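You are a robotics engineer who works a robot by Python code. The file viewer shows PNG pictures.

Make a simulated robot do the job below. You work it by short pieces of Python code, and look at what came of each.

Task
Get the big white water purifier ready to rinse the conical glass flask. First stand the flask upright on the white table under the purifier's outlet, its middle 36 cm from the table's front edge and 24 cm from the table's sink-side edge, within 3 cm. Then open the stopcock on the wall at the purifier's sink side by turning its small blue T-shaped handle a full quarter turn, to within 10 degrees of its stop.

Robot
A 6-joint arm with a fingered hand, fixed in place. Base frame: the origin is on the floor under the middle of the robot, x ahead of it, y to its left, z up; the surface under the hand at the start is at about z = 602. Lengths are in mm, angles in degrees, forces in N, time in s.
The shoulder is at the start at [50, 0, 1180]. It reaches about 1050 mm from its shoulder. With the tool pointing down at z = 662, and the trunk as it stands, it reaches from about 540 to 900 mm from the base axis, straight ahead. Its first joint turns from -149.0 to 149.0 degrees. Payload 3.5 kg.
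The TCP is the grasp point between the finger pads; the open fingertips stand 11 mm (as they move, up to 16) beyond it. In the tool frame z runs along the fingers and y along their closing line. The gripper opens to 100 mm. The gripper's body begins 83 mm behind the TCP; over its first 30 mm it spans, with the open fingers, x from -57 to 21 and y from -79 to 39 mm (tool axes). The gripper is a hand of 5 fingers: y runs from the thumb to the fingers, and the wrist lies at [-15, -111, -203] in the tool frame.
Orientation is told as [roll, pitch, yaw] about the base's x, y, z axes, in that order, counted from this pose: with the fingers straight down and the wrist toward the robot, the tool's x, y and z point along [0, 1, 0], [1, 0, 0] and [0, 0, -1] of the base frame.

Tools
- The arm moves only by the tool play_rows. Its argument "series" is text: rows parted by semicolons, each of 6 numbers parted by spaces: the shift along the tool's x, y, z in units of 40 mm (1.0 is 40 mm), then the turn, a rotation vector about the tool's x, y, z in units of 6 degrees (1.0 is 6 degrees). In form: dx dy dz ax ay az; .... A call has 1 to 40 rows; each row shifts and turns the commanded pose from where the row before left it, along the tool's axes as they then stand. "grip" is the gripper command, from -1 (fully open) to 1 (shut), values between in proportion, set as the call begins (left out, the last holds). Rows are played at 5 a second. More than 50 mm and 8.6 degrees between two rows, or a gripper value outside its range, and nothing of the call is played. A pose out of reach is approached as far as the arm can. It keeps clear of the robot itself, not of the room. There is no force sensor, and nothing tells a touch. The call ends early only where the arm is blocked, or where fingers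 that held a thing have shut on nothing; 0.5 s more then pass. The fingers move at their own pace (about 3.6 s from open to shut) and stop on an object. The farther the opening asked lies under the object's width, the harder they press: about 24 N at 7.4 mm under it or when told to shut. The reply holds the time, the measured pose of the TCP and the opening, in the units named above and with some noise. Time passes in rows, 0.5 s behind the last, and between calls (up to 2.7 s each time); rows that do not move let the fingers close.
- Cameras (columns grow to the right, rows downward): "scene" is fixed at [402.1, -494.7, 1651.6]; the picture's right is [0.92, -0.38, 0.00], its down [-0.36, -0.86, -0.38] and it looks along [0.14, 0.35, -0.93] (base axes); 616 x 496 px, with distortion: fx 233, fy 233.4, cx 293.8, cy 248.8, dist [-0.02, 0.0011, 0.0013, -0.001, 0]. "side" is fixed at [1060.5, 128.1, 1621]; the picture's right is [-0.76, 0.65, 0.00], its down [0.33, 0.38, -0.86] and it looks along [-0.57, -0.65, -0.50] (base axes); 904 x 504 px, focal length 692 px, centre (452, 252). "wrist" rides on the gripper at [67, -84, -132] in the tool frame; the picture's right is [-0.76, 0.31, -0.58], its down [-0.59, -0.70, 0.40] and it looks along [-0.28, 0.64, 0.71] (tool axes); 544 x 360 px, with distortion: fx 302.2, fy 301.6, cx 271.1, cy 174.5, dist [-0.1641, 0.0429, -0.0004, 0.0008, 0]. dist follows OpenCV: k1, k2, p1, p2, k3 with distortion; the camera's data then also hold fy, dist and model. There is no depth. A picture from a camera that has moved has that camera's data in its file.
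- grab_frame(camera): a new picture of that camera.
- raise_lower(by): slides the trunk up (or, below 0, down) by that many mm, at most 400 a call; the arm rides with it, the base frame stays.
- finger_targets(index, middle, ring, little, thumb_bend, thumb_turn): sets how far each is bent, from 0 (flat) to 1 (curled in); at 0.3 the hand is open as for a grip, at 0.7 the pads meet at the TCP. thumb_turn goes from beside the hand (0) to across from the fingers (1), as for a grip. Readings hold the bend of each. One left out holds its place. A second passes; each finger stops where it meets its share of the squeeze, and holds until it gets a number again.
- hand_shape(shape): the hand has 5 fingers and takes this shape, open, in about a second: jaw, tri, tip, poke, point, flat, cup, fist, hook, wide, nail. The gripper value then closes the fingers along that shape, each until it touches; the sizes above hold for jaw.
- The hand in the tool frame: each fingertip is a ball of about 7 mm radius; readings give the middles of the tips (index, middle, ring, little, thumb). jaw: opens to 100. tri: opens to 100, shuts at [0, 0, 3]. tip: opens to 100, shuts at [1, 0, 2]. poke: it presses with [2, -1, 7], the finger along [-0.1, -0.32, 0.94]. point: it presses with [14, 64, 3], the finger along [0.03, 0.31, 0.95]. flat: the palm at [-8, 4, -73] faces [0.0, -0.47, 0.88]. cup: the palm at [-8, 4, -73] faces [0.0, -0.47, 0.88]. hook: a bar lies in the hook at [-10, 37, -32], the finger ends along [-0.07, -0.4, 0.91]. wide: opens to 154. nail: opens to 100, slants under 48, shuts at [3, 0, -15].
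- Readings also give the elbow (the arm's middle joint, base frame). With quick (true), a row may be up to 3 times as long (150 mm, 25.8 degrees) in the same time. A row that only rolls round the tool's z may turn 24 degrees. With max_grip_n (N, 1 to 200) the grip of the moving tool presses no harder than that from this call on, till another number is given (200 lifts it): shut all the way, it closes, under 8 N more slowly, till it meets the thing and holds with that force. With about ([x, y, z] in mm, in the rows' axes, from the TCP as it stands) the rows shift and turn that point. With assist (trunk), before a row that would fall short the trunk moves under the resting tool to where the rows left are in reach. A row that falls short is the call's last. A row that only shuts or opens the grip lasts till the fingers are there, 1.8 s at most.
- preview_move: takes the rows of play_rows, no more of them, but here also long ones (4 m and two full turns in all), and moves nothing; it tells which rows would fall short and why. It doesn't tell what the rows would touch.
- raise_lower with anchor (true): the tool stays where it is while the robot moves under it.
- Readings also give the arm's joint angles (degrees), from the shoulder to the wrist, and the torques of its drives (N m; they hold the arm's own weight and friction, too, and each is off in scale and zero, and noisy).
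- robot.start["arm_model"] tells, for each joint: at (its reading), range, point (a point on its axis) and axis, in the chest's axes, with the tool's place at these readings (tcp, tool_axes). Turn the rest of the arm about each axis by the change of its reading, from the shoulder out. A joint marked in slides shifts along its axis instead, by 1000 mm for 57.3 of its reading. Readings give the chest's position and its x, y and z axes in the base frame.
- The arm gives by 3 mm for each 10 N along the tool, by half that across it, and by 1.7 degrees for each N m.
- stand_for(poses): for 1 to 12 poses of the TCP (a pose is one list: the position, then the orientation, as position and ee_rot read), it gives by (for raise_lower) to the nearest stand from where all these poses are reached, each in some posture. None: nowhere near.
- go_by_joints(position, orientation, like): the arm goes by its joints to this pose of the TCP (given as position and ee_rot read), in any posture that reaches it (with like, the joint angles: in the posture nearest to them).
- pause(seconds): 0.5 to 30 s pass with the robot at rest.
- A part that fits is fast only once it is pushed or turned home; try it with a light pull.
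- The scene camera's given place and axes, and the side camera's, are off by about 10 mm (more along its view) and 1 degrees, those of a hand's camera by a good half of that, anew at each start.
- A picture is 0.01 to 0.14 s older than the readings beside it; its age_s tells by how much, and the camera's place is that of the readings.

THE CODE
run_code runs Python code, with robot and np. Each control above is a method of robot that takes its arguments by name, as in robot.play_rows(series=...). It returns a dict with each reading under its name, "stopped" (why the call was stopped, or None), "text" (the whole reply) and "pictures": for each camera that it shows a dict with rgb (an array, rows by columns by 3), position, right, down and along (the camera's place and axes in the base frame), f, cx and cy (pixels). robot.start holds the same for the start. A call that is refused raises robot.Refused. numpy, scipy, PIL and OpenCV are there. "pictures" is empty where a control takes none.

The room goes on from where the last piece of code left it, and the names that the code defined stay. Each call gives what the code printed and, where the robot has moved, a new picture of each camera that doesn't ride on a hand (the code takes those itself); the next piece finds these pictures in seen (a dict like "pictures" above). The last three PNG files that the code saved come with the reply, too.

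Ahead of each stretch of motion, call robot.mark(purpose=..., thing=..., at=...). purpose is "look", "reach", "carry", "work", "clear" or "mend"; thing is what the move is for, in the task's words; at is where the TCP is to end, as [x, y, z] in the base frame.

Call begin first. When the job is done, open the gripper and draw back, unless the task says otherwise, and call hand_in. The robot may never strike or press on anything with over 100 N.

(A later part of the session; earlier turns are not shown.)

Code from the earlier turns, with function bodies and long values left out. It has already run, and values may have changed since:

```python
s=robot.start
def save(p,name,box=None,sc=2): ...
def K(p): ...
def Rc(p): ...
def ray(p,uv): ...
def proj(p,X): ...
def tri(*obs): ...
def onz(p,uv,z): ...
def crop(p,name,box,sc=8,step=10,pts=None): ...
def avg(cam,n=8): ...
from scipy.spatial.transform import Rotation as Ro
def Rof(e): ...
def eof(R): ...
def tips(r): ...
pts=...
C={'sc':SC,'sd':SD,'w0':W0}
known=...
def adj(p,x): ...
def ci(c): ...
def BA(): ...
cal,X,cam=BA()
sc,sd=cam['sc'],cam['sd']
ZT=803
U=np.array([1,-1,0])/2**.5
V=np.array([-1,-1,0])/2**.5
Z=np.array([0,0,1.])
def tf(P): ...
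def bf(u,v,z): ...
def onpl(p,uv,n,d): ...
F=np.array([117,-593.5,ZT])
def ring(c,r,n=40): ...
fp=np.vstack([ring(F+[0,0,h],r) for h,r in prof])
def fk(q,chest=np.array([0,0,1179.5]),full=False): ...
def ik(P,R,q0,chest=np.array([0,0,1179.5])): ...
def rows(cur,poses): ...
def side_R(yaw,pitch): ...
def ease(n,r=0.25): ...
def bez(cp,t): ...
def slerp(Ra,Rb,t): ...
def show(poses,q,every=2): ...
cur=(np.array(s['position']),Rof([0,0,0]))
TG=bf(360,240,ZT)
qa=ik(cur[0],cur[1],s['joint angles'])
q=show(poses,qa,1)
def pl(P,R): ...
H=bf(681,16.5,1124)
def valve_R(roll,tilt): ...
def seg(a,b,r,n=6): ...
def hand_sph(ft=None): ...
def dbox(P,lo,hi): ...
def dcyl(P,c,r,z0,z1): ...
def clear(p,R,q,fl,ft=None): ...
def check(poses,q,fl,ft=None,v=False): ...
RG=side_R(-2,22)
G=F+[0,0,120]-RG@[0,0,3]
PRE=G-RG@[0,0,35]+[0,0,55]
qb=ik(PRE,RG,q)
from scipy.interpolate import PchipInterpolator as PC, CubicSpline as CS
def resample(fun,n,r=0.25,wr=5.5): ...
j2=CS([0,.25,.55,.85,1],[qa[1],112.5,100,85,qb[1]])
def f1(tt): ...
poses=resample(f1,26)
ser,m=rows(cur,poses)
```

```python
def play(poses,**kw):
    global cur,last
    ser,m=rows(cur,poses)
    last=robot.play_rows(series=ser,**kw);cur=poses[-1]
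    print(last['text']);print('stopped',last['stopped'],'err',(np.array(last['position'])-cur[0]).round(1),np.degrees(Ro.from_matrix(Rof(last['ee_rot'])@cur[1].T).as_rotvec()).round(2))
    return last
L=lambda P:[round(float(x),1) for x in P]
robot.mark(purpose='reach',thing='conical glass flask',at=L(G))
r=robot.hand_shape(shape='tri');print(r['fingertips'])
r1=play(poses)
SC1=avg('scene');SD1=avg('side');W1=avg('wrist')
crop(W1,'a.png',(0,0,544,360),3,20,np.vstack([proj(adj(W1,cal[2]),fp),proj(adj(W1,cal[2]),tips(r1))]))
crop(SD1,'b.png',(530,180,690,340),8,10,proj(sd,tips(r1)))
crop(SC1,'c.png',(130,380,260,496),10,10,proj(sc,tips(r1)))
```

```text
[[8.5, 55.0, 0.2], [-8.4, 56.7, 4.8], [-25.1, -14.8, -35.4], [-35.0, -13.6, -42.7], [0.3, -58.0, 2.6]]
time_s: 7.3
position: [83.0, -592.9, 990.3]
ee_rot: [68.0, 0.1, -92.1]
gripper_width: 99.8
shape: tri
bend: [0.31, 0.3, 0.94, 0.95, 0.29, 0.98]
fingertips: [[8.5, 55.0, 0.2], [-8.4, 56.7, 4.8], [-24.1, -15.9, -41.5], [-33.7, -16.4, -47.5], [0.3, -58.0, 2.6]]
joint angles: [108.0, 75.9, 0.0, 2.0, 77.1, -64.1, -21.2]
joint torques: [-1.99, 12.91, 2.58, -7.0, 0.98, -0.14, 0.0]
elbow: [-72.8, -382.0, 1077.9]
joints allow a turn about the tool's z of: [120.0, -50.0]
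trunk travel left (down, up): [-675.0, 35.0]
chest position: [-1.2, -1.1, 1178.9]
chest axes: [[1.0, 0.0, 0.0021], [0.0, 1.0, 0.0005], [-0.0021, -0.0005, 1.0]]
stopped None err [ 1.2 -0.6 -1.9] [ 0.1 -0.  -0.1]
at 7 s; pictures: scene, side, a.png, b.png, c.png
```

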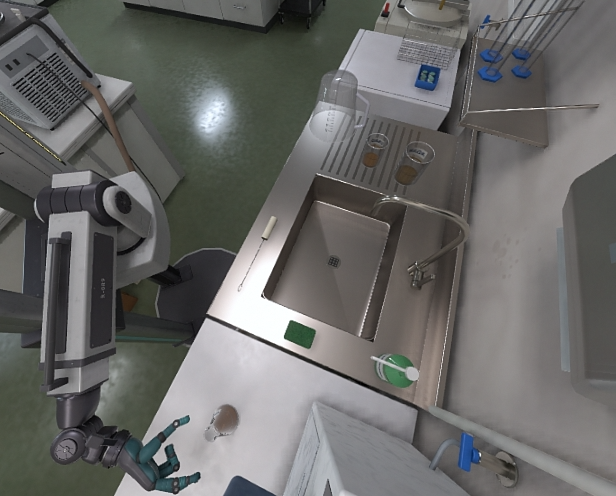

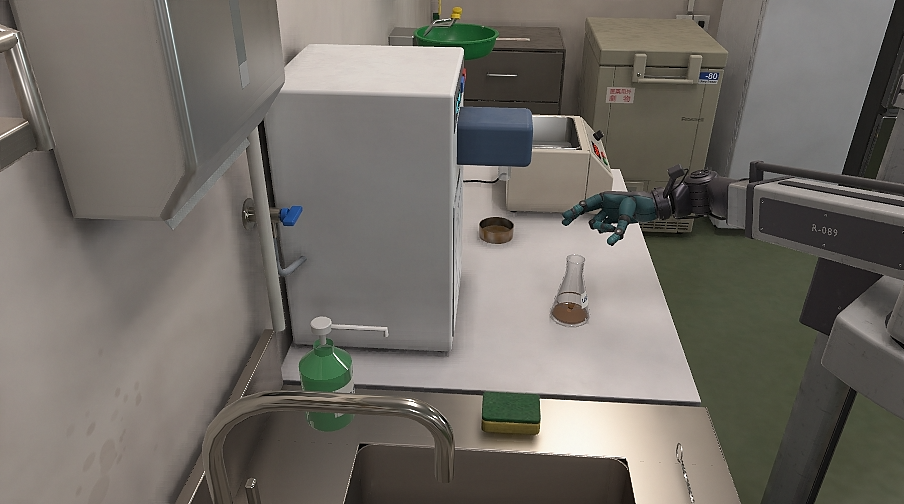

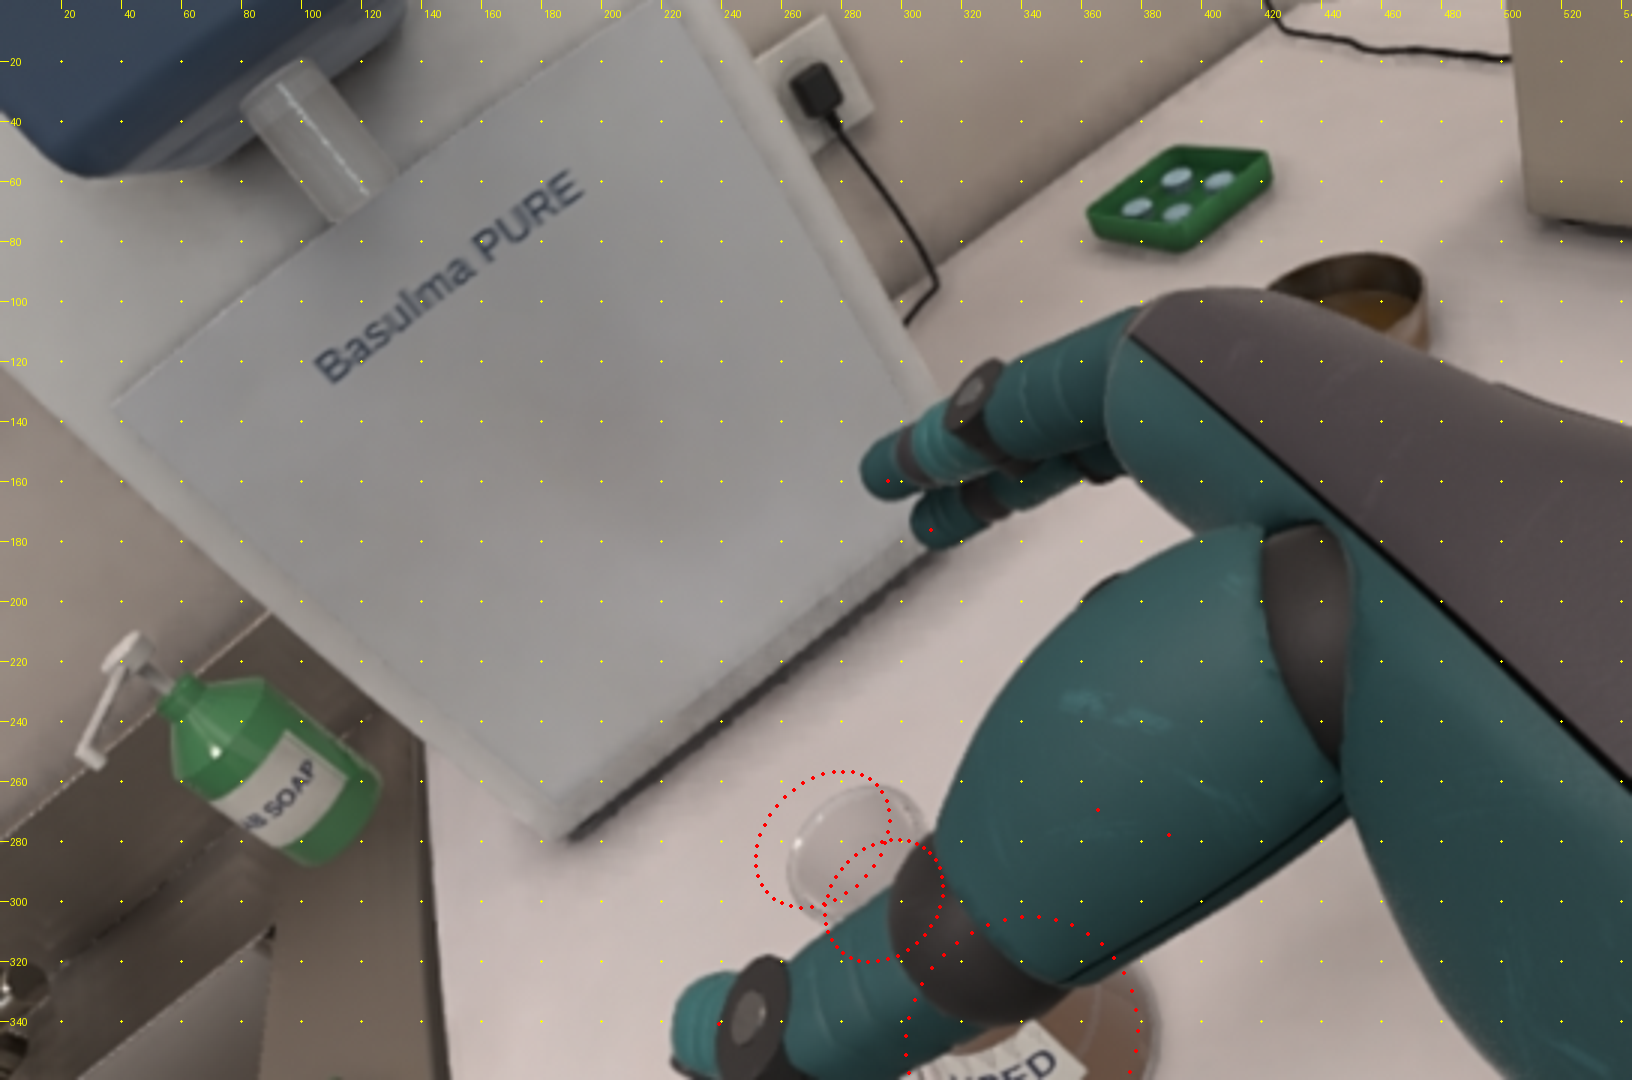

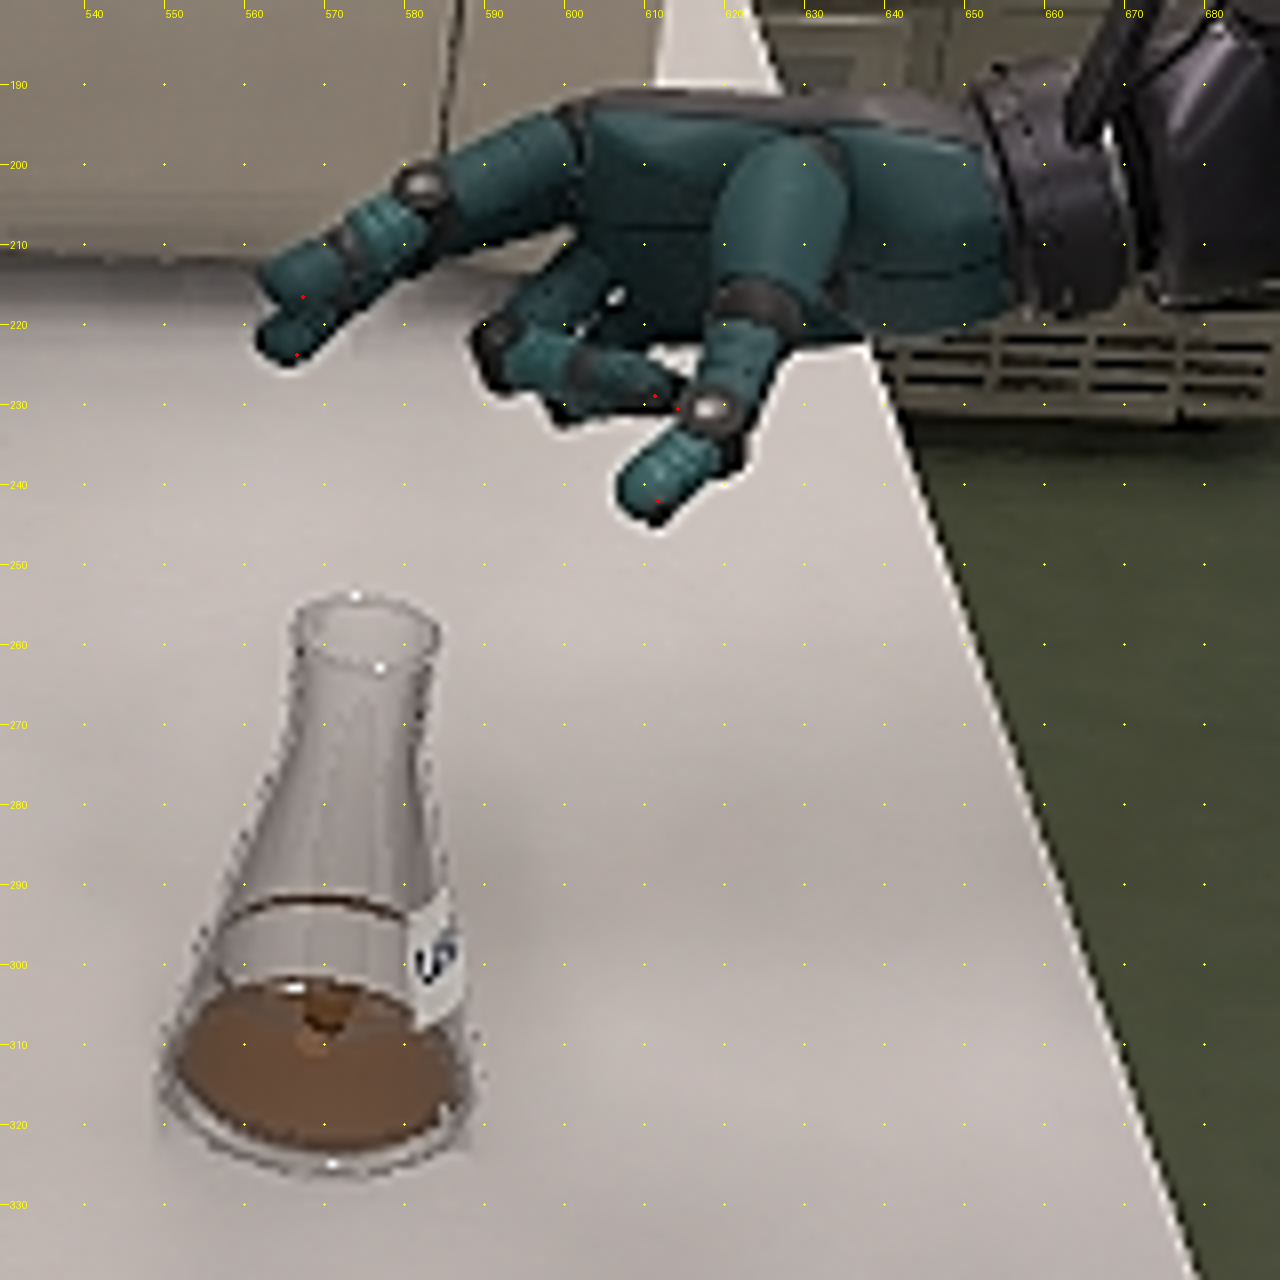

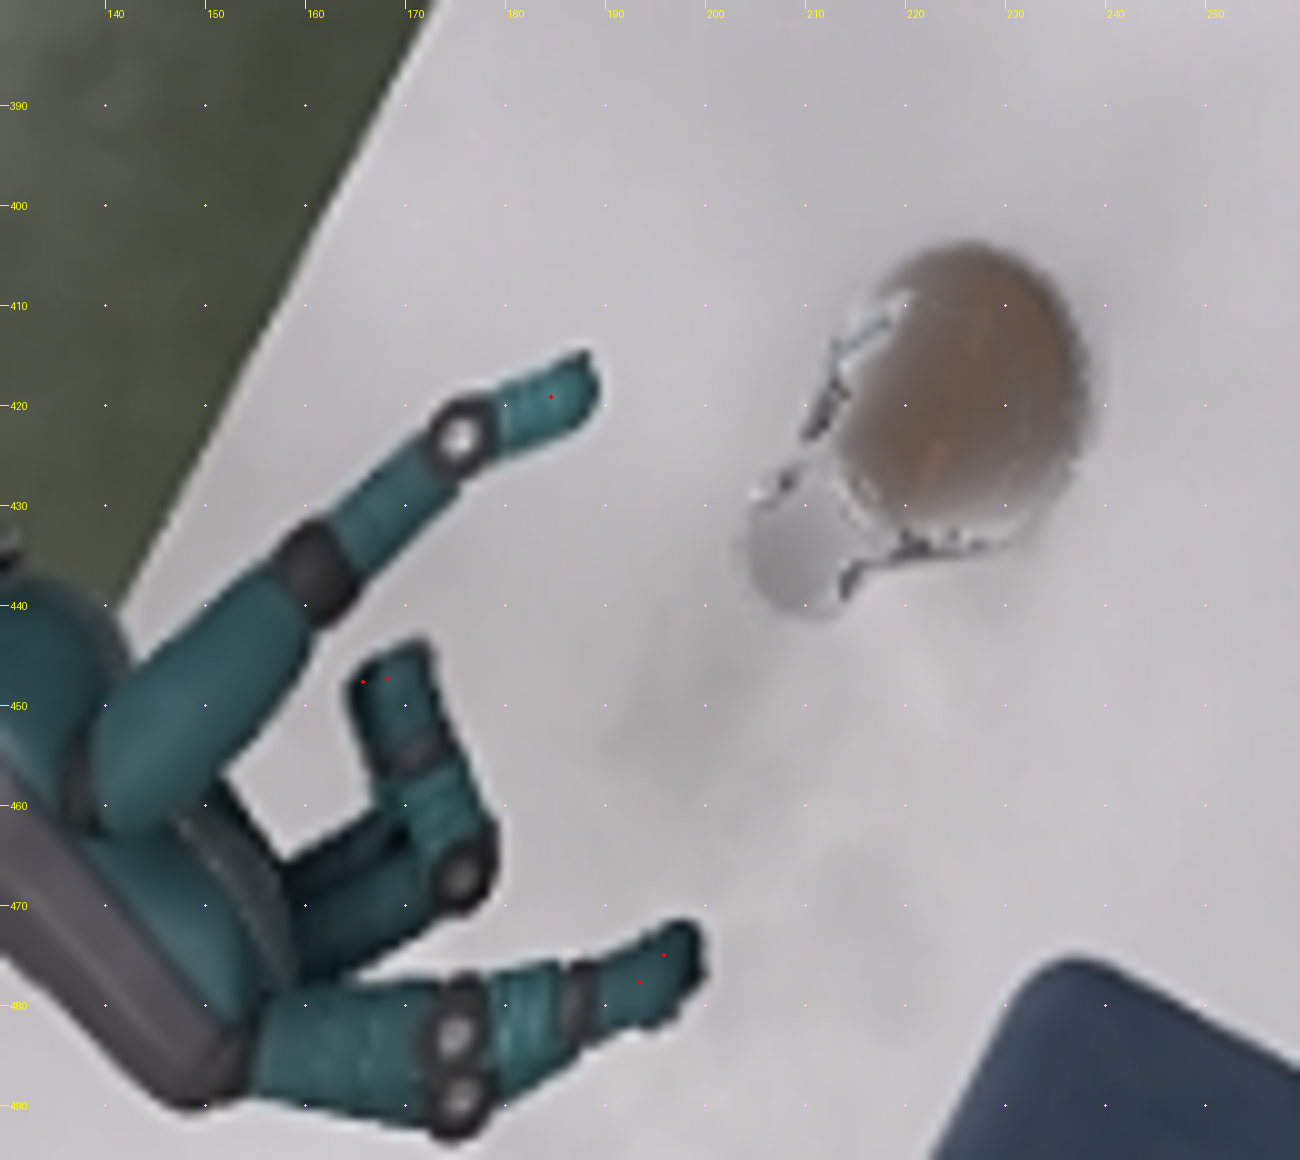

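```python
C['w1']=W1;T1=tips(r1)
known+=[('sd',T1[0],(565.7,214.3),.7),('sd',T1[1],(565.3,221.3),.7),('sd',T1[4],(610.8,240.6),.7),
('sc',T1[4],(186.2,418.8),.7),('sc',T1[0],(194.5,478.3),1),('sc',T1[1],(196.8,475),1),
('w1',T1[0],(295.3,156.3),2),('w1',T1[1],(311.8,173.3),2)]
pts['flaskTop']['w1']=(284.5,284.8);pts['flaskTop']['sc']=(209.9,434.2);pts['flaskBot']['sc']=(225.6,418.8);pts['flaskBot']['sd']=(569,314.6)
pts['pump']['w1']=(39.7,216.3);pts['pumpTip']['w1']=(27,250);pts['basinBR']['w1']=(90.7,308);pts['purBot']['w1']=(186,279)
pts['nozzle']={'sd':(503.7,177.8),'w1':(122,65)}
cal,X,cam=BA();sc,sd=cam['sc'],cam['sd']
O=X['tabFront'].copy();O[2]=0
print();print({k:tf(X[k]) for k in ('nozzle','flaskTop','flaskBot','tabBack','purBot')})
ZT=X['tabFront'][2];F=np.r_[X['flaskTop'][:2],ZT]
fp=np.vstack([ring(F+[0,0,h],r) for h,r in [(5,40),(X['flaskTop'][2]-ZT,17.5)]])
crop(W1,'a.png',(220,230,420,360),6,10,proj(cam['w1'],fp))
```

```text
cost 13.986609191073827 94
[[-5.6   0.04  4.56 -0.47  0.61 -0.96]
 [ 1.56 -3.21  5.91  0.01 -0.21  0.12]
 [-4.1   0.24  6.37  0.17  0.27  0.21]]
tabFront [ 135.  -276.5  798.7] [2.3 1.6 2.6] {'sc': [0.3, 0.0], 'sd': [0.3, -0.3]}
tabBack [ 661.9 -804.8  798.8] [1.9 2.6 2.6] {'sc': [-0.3, 0.0], 'sd': [-0.4, 0.1]}
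sinkFront [ 139.3 -262.2  798.5] [2.  1.6 1.8] {'sc': [0.1, 0.0], 'sd': [0.1, -0.1]}
basinFR [ 338.  -282.8  798.4] [1.9 1.7 1.8] {'sc': [-0.2, -0.4], 'sd': [-0.4, -0.4]}
basinBR [ 638.  -580.6  798.5] [1.7 2.  1.7] {'sc': [0.2, -0.2], 'sd': [0.3, -0.1], 'w1': [0.3, -0.1]}
flaskTop [ 111.5 -593.   933.2] [0.9 1.  1.4] {'sc': [0.3, -0.4], 'sd': [0.5, -0.0], 'w1': [0.2, -0.5]}
flaskBot [ 111.8 -593.3  799.5] [1.5 1.3 3. ] {'sc': [-0.1, -0.0], 'sd': [0.2, 0.1]}
pump [ 636.2 -664.2  989.3] [1.7 1.8 1.7] {'sc': [0.1, 0.0], 'sd': [0.1, -0.1], 'w1': [0.0, 0.2]}
pumpTip [ 563.6 -592.9  982.8] [1.7 1.6 1.6] {'sc': [0.3, 0.2], 'sd': [0.6, 0.3], 'w1': [-0.2, 0.1]}
h1 [ 619.2 -748.4 1125. ] [1.9 1.9 1.8] {'sc': [0.1, 0.0], 'sd': [0.3, 0.2]}
h2 [ 630.8 -760.5 1125. ] [1.9 2.  1.8] {'sc': [-0.1, -0.0], 'sd': [-0.3, -0.1]}
h3 [ 581.3 -788.1 1125. ] [1.9 1.9 1.8] {'sc': [-0.0, 0.0], 'sd': [-0.0, 0.1]}
h4 [ 592.3 -799.5 1125. ] [1.9 2.  1.8] {'sc': [0.0, -0.0], 'sd': [0.1, -0.1]}
hose [ 567.2 -831.8 1003.8] [1.9 2.4 2.8] {'sc': [-0.1, -0.0], 'sd': [-0.3, -0.1]}
flange [ 655.7 -824.9 1122. ] [2.  2.4 2.3] {'sc': [-0.1, -0.0], 'sd': [-0.3, -0.2]}
purBot [ 380.6 -655.3  808.6] [1.5 1.6 2. ] {'sc': [0.0, 0.2], 'sd': [-0.1, -0.2], 'w1': [-0.4, 1.1]}
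purTop [ 381.7 -651.8 1297.5] [2.1 1.6 2.1] {'sc': [-0.1, 0.1], 'sd': [-0.5, 0.1]}
brush [ 281.8 -227.2  815.2] [2.2 1.6 3.1] {'sc': [-0.2, -0.1], 'sd': [-0.2, 0.0]}
basinFL [764.4 142.9 798.5] [2.2 1.9 1.9] {'sc': [-0.2, 0.0], 'w0': [0.1, -0.1]}
bk1 [1022.2  105.6  919.6] [5.9 3.3 6.7] {'sc': [-0.2, 0.1], 'w0': [0.2, -0.3]}
bk2 [1126.6  -34.5  942.6] [5.8 2.5 5.1] {'sc': [-0.1, 0.1], 'w0': [0.2, -0.3]}
g1 [794.4 153.2 798.5] [2.3 2.  1.9] {'sc': [-0.0, 0.3], 'w0': [-0.1, -0.2]}
g4 [875.5  73.1 798.5] [2.5 2.  1.9] {'sc': [-0.1, 0.4], 'w0': [-0.0, -0.3]}
g11 [1064.5 -115.5  798.5] [3.4 2.5 1.9] {'sc': [-0.2, 0.2], 'w0': [0.2, -0.4]}
g11e [1355.8  176.9  798.5] [5.4 3.4 1.9] {'sc': [0.2, 0.0], 'w0': [-0.3, 0.1]}
drain [ 701.6 -217.   601.1] [2.7 2.4 3.5] {'sc': [0.2, -0.2], 'w0': [-0.1, 0.3]}
nozzle [ 214.6 -697.  1101. ] [1.8 1.6 1.4] {'sd': [-0.0, -1.1], 'w1': [0.1, 0.4]}
sc [ 0.1 -0.8]; sc [ 0.5 -0.3]; sc [ 0.3 -0.3]; sc [-0.1 -0.2]; sc [-0.1 -0.6]; sd [-0.9  0.5]; sd [ 1.2 -0.2]; w0 [ 0.4 -1.1]; w0 [ 0.1 -1.4]; w0 [-0.6 -0.8]; w0 [-0.4  0.9]; sd [0.3 0.6]; sd [0.1 0.8]; sd [-0.3 -0.3]; sc [-0.5  0.6]; sc [ 0.4 -0.5]; sc [0.5 0.1]; w1 [0.3 2.3]; w1 [-1.6  1.6]; 
{'nozzle': array([ 353.6,  241. , 1101. ]), 'flaskTop': array([207.2, 240.5, 933.2]), 'flaskBot': array([207.6, 240.5, 799.5]), 'tabBack': array([746.2,   1. , 798.8]), 'purBot': array([441.5,  94.2, 808.6])}
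at 7 s; pictures: a.png
```

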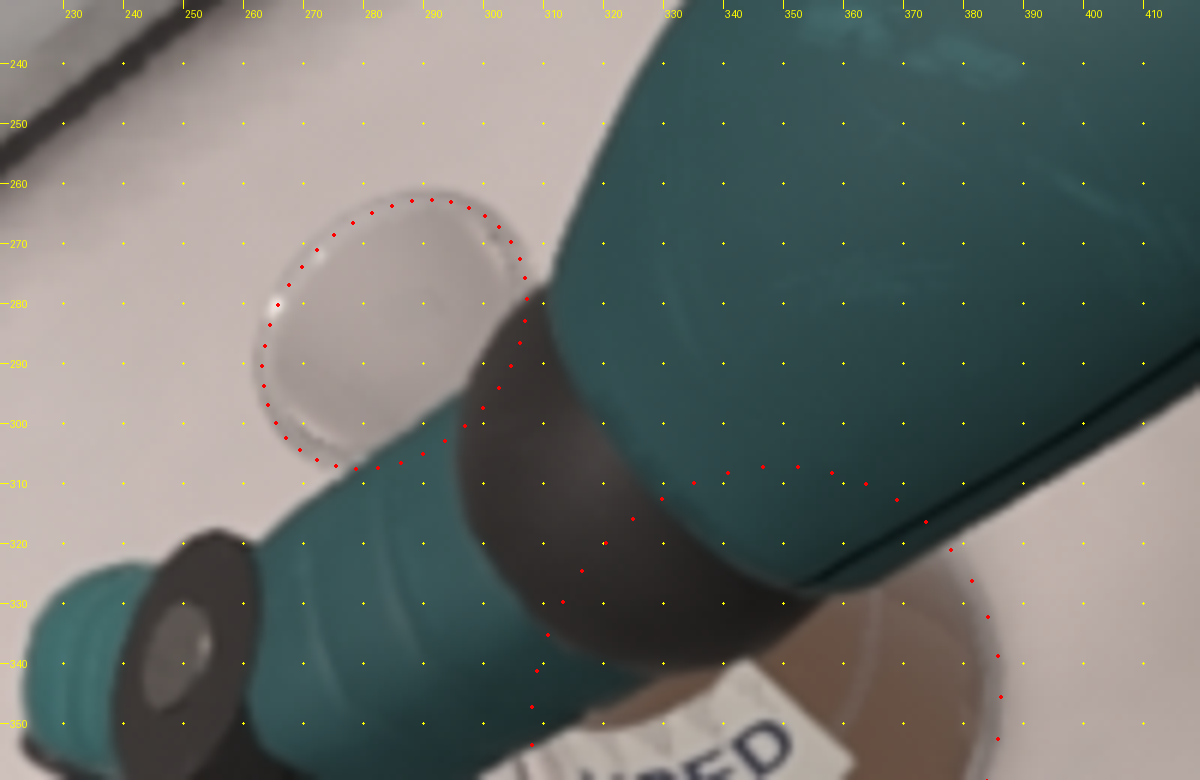

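```python
a=side_R(-2,0)[:,2]
G=np.r_[F[:2],919.5]-4*a
Gc=G-np.array([0.6,-0.3,-1.0])
poses=[(p,RG) for p in bez([cur[0],Gc-RG@[0,0,22]+[0,0,10],Gc],ease(8,.4))]
robot.mark(purpose='reach',thing='conical glass flask',at=L(G))
r2=play(poses,grip=-0.15)
print(tips(r2)-np.r_[F[:2],933.5])
SC2=avg('scene',4);SD2=avg('side',4);W2=avg('wrist',4)
crop(W2,'a.png',(140,100,400,360),4,20,np.vstack([proj(adj(W2,cal[2]),fp),proj(adj(W2,cal[2]),tips(r2))]))
crop(SD2,'b.png',(520,220,660,340),8,10,proj(sd,tips(r2)))
crop(SC2,'c.png',(150,380,260,480),10,10,proj(sc,tips(r2)))
```

```text
time_s: 9.2
position: [108.4, -593.8, 920.5]
ee_rot: [68.1, 0.0, -92.1]
gripper_width: 56.9
shape: tri
bend: [0.47, 0.47, 0.94, 0.96, 0.47, 1.0]
fingertips: [[9.1, 35.7, 3.9], [-9.3, 36.3, 3.4], [-23.9, -17.1, -40.3], [-32.5, -15.1, -48.8], [0.1, -36.6, 3.2]]
joint angles: [105.2, 68.2, 0.0, 2.9, 81.8, -60.1, -29.2]
joint torques: [-2.53, 12.54, 2.56, -11.61, 0.96, -0.14, -0.04]
elbow: [-53.8, -390.3, 1019.4]
joints allow a turn about the tool's z of: [140.0, -50.0]
trunk travel left (down, up): [-675.0, 35.0]
chest position: [-1.1, -1.1, 1178.9]
chest axes: [[1.0, 0.0, 0.002], [0.0, 1.0, 0.0005], [-0.002, -0.0005, 1.0]]
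stopped None err [ 1.5 -1.2  0. ] [-0.  -0.1 -0.1]
[[  2.64032585 -36.71003021  -6.01134244]
 [ -4.70363291 -37.0411427  -22.89703562]
 [-48.70803623  18.00831339 -20.14387883]
 [-59.86817573  16.41619302 -24.95287446]
 [  1.28598128  35.68822112 -14.10077728]]
at 9 s; pictures: scene, side, a.png, b.png, c.png
```

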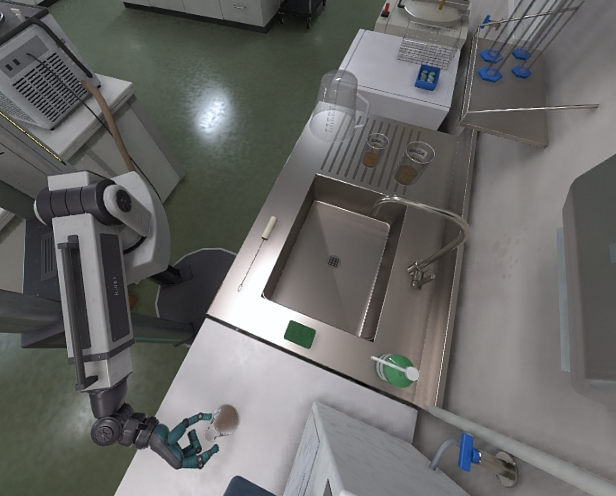

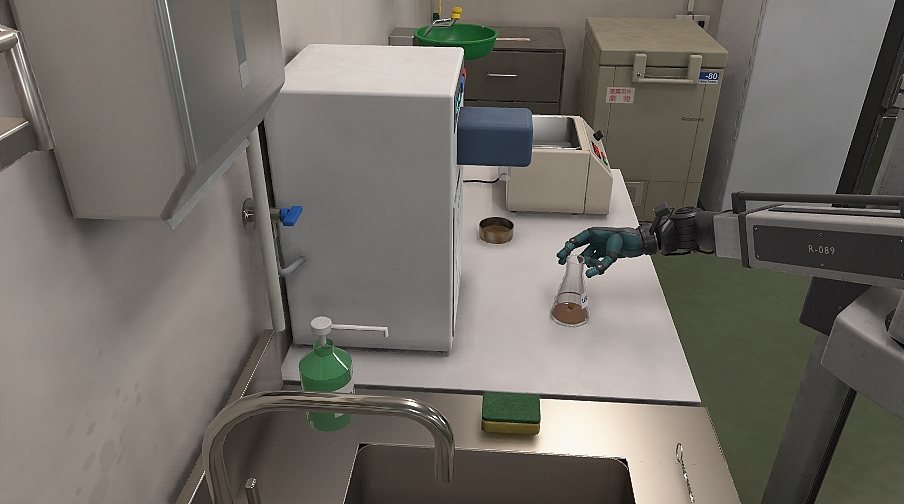

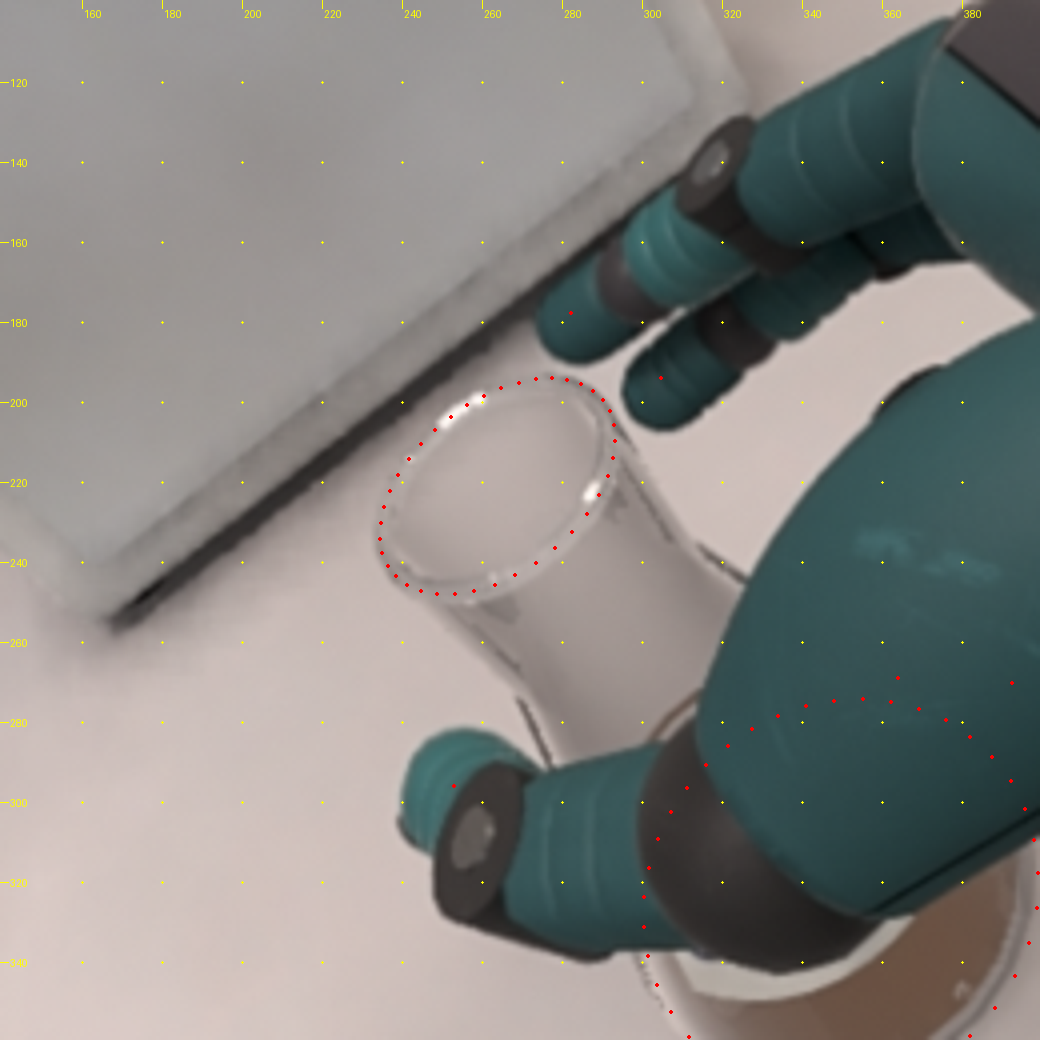

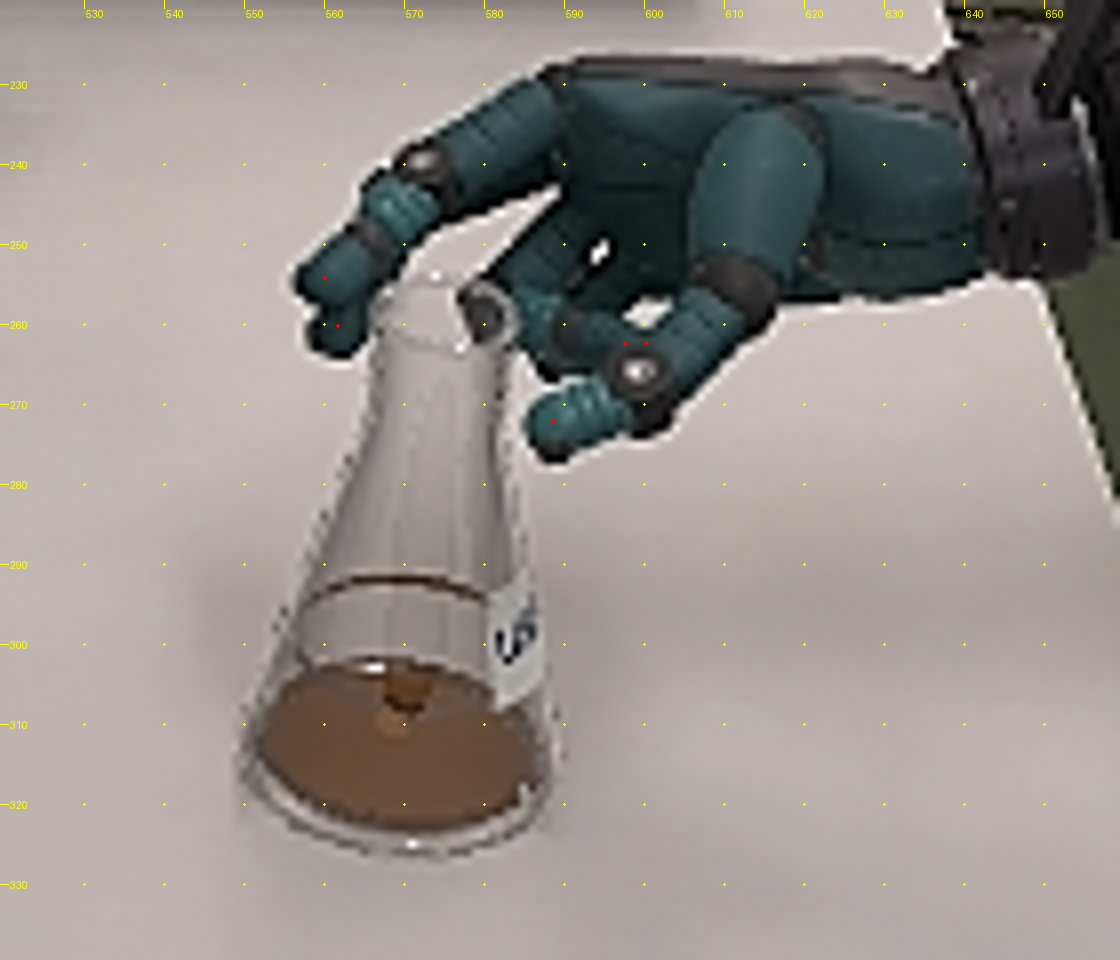

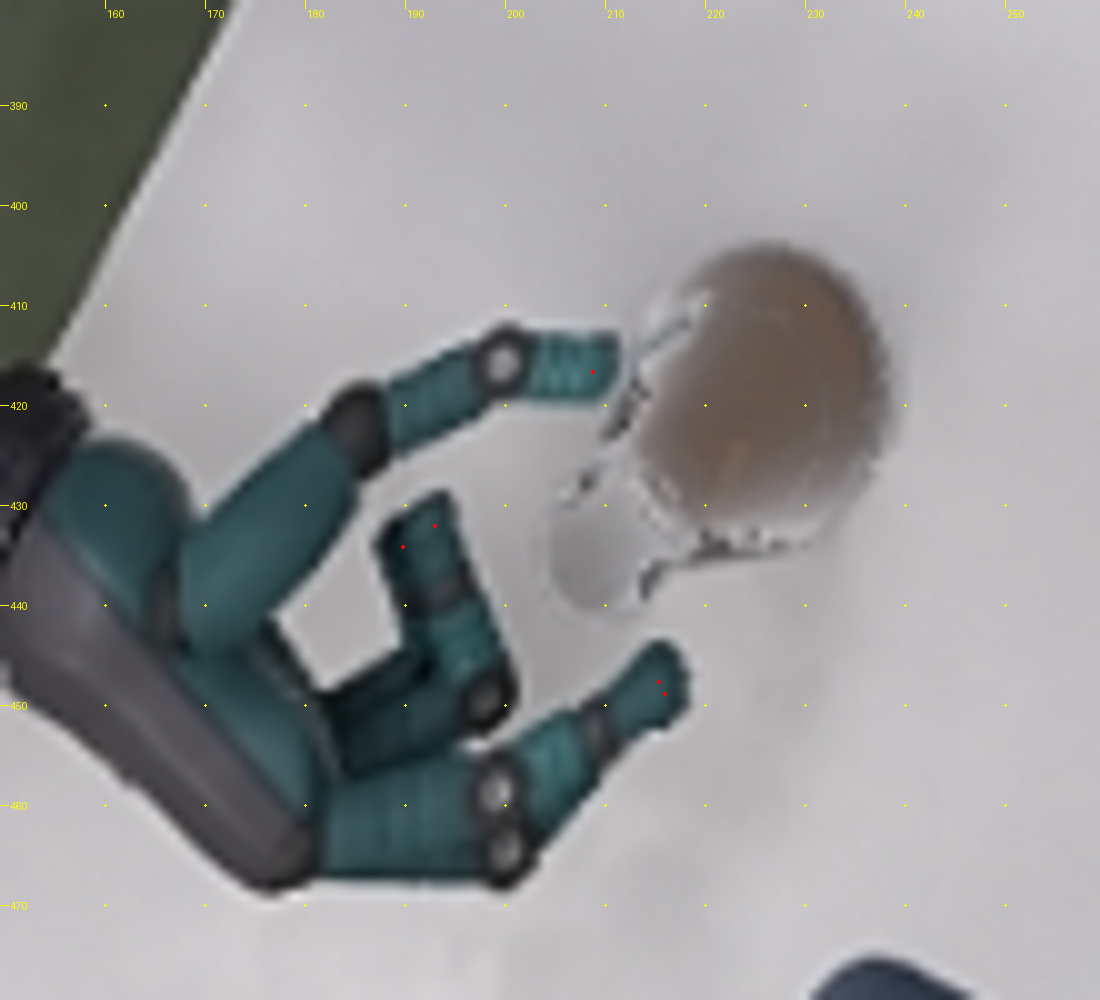

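```python
p1=cur[0]+1.8*a+[0,0.5,-3.5]
poses=[((cur[0]+p1)/2,RG)]+[(p1,RG)]*6
r3=play(poses,grip=1,max_grip_n=12)
print(tips(r3)-np.r_[F[:2],933.5])
SD3=avg('side',4);W3=avg('wrist',4)
crop(W3,'a.png',(140,100,400,360),4,20,np.vstack([proj(adj(W3,cal[2]),fp),proj(adj(W3,cal[2]),tips(r3))]))
crop(SD3,'b.png',(520,220,660,340),8,10,proj(sd,fp))
```

```text
time_s: 11.1
position: [110.8, -595.0, 915.3]
ee_rot: [68.0, 0.1, -92.1]
gripper_width: 25.6
shape: tri
bend: [0.6, 0.61, 0.95, 0.98, 0.57, 1.0]
fingertips: [[7.8, 18.0, 3.7], [-8.9, 18.3, 4.0], [-23.5, -18.4, -43.4], [-32.4, -16.8, -51.8], [-0.1, -24.0, 3.2]]
joint angles: [105.0, 67.8, 0.0, 2.9, 82.0, -59.8, -29.6]
joint torques: [-2.41, 12.3, 2.57, -11.48, 1.02, -0.2, -0.08]
elbow: [-53.6, -383.7, 1018.7]
joints allow a turn about the tool's z of: [140.0, -50.0]
trunk travel left (down, up): [-675.0, 35.0]
chest position: [-1.1, -1.0, 1178.9]
chest axes: [[1.0, 0.0, 0.0021], [0.0, 1.0, 0.0005], [-0.0021, -0.0005, 1.0]]
stopped None err [ 2.1 -2.9 -1.7] [ 0.1 -0.  -0.1]
[[  5.02875152 -20.20789297 -12.38543514]
 [ -0.95500435 -20.26144071 -27.98228734]
 [-48.99503383  18.21734647 -23.69877196]
 [-60.1682104   17.03489171 -28.80679763]
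 [  3.1475563   21.9017153  -19.44956964]]
at 11 s; pictures: scene, side, a.png, b.png
```

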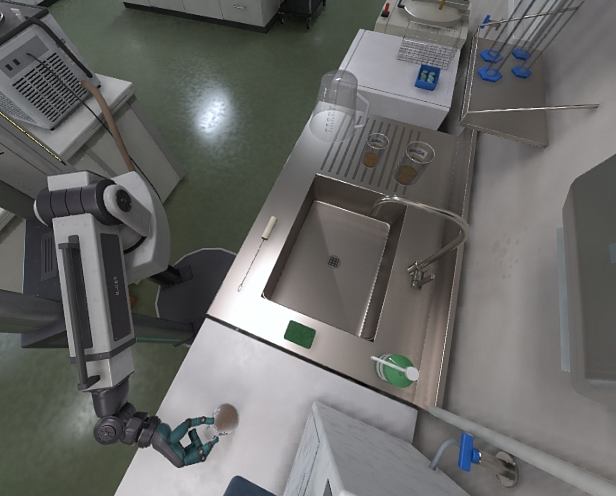

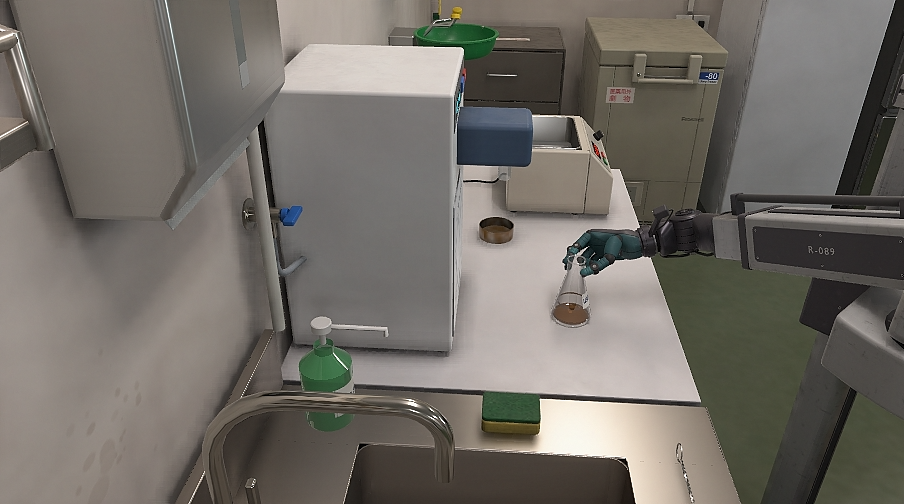

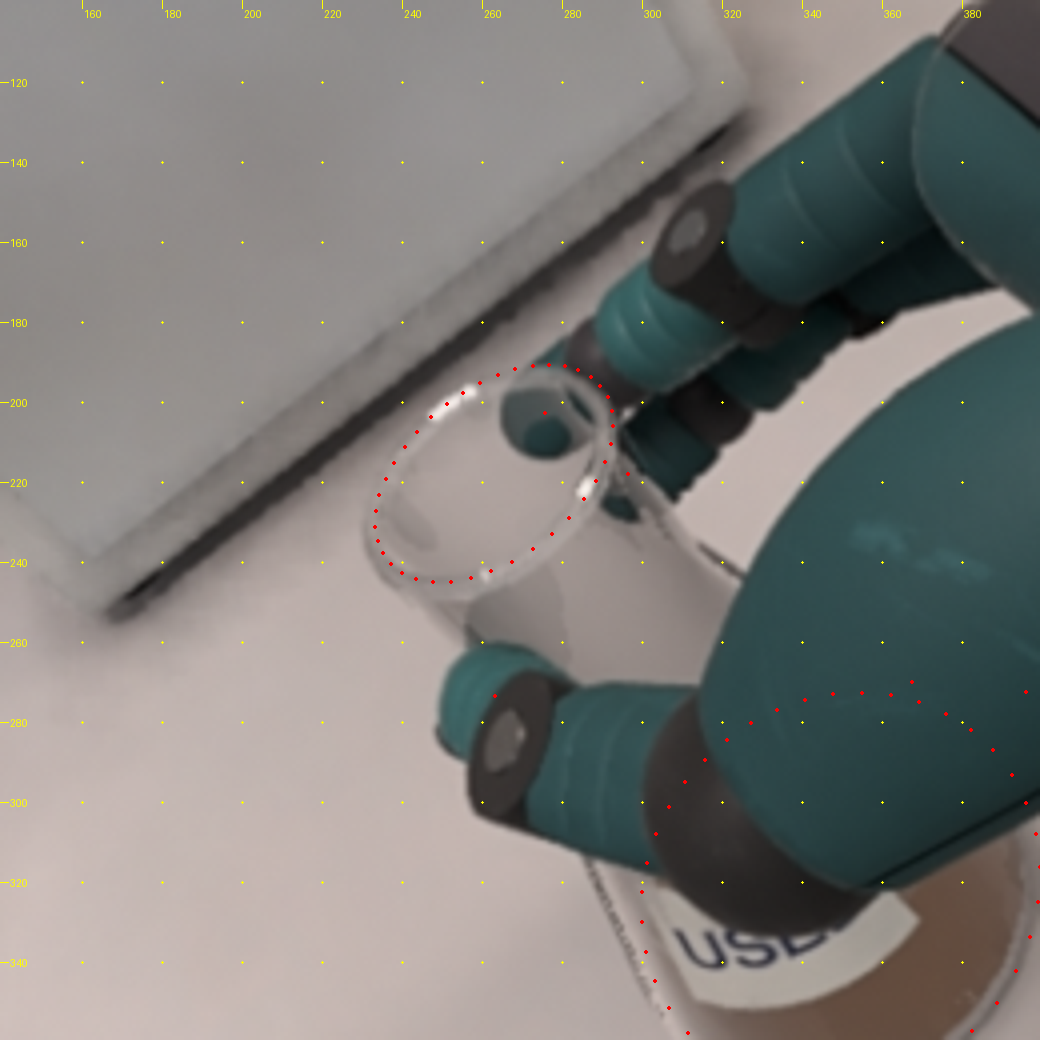

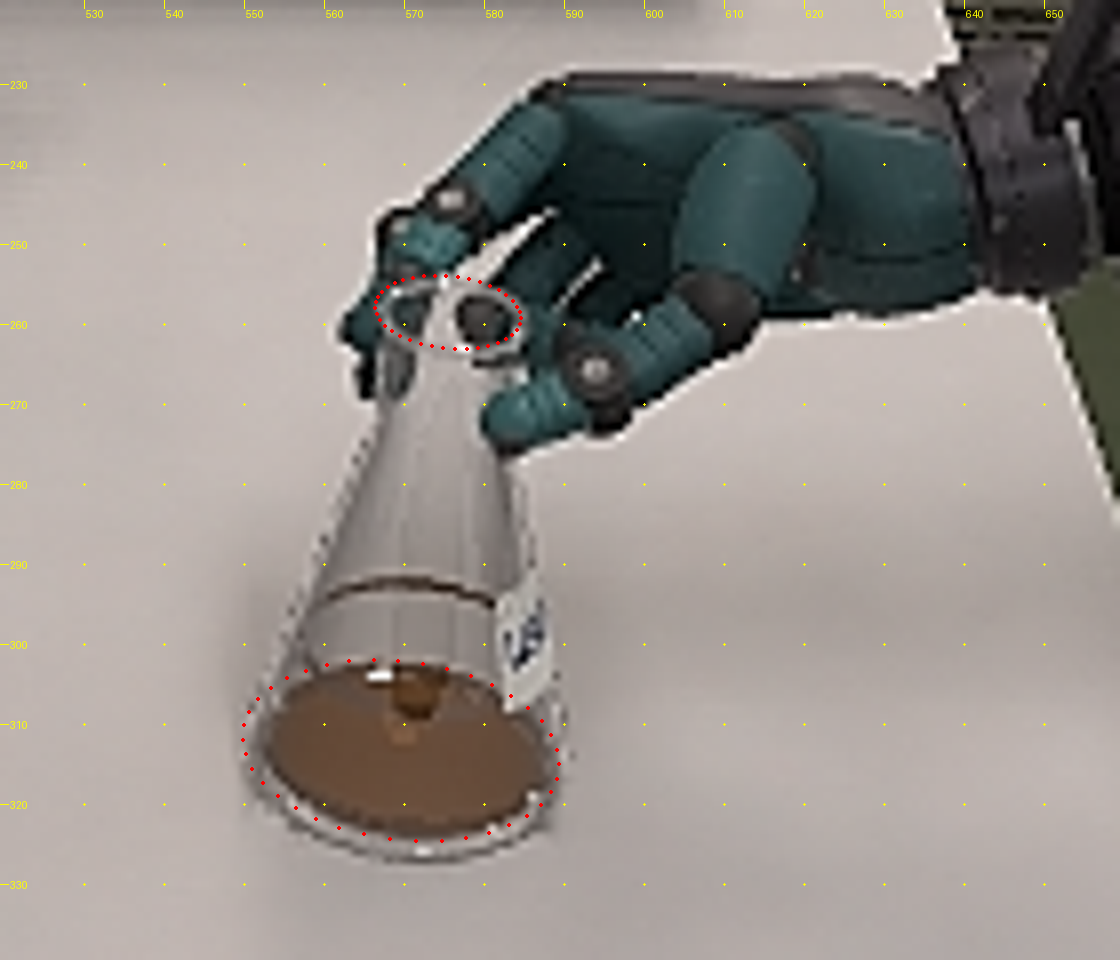

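```python
TG=bf(359,240,ZT);Pg=cur[0].copy();Pgm=np.array(r3['position'])
D=TG-(F+[0,1.5,0]);Pp=Pg+D
robot.mark(purpose='carry',thing='conical glass flask',at=L(Pgm+D))
poses=[(p,RG) for p in bez([Pg,Pg+[0,0,35],Pg+[0,0,35],Pp+[0,0,35],Pp+[0,0,30],Pp+[0,0,9]],ease(15,.35))]
print(robot.preview_move(series=rows(cur,poses)[0])['text'])
r4=play(poses)
SC4=avg('scene',4);SD4=avg('side',4);W4=avg('wrist',4)
d4=np.array(r4['position'])-Pgm
crop(W4,'a.png',(140,100,400,360),4,20,proj(adj(W4,cal[2]),fp+d4))
crop(SD4,'b.png',(440,220,580,340),8,10,proj(sd,fp+d4))
crop(SC4,'c.png',(200,390,320,496),10,10,proj(sc,fp+d4))
```

```text
every row is in reach
fingertips at the last pose, as now bent (base frame): [[224.0, -720.0, 931.0], [217.0, -720.0, 915.0], [169.0, -682.0, 920.0], [158.0, -683.0, 915.0], [221.0, -678.0, 924.0]]
time_s: 14.6
position: [217.2, -702.8, 924.2]
ee_rot: [68.0, 0.1, -92.1]
gripper_width: 26.4
shape: tri
bend: [0.63, 0.62, 1.0, 1.0, 0.57, 1.0]
fingertips: [[8.9, 16.4, 4.9], [-9.0, 17.6, 4.2], [-23.5, -19.5, -55.4], [-31.8, -16.8, -62.9], [-0.3, -24.5, 2.8]]
joint angles: [91.9, 71.8, 0.0, 7.7, 82.5, -48.2, -22.7]
joint torques: [-2.67, 15.0, 2.57, -10.19, 1.11, -0.05, 0.01]
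elbow: [32.8, -489.6, 1017.8]
joints allow a turn about the tool's z of: [150.0, -130.0]
trunk travel left (down, up): [-675.0, 35.0]
chest position: [-0.9, -1.4, 1178.9]
chest axes: [[1.0, 0.0, 0.0018], [0.0, 1.0, 0.0008], [-0.0018, -0.0008, 1.0]]
stopped None err [ 0.9 -2.1 -1.8] [ 0.1 -0.  -0.1]
at 15 s; pictures: scene, side, a.png, b.png, c.png
```

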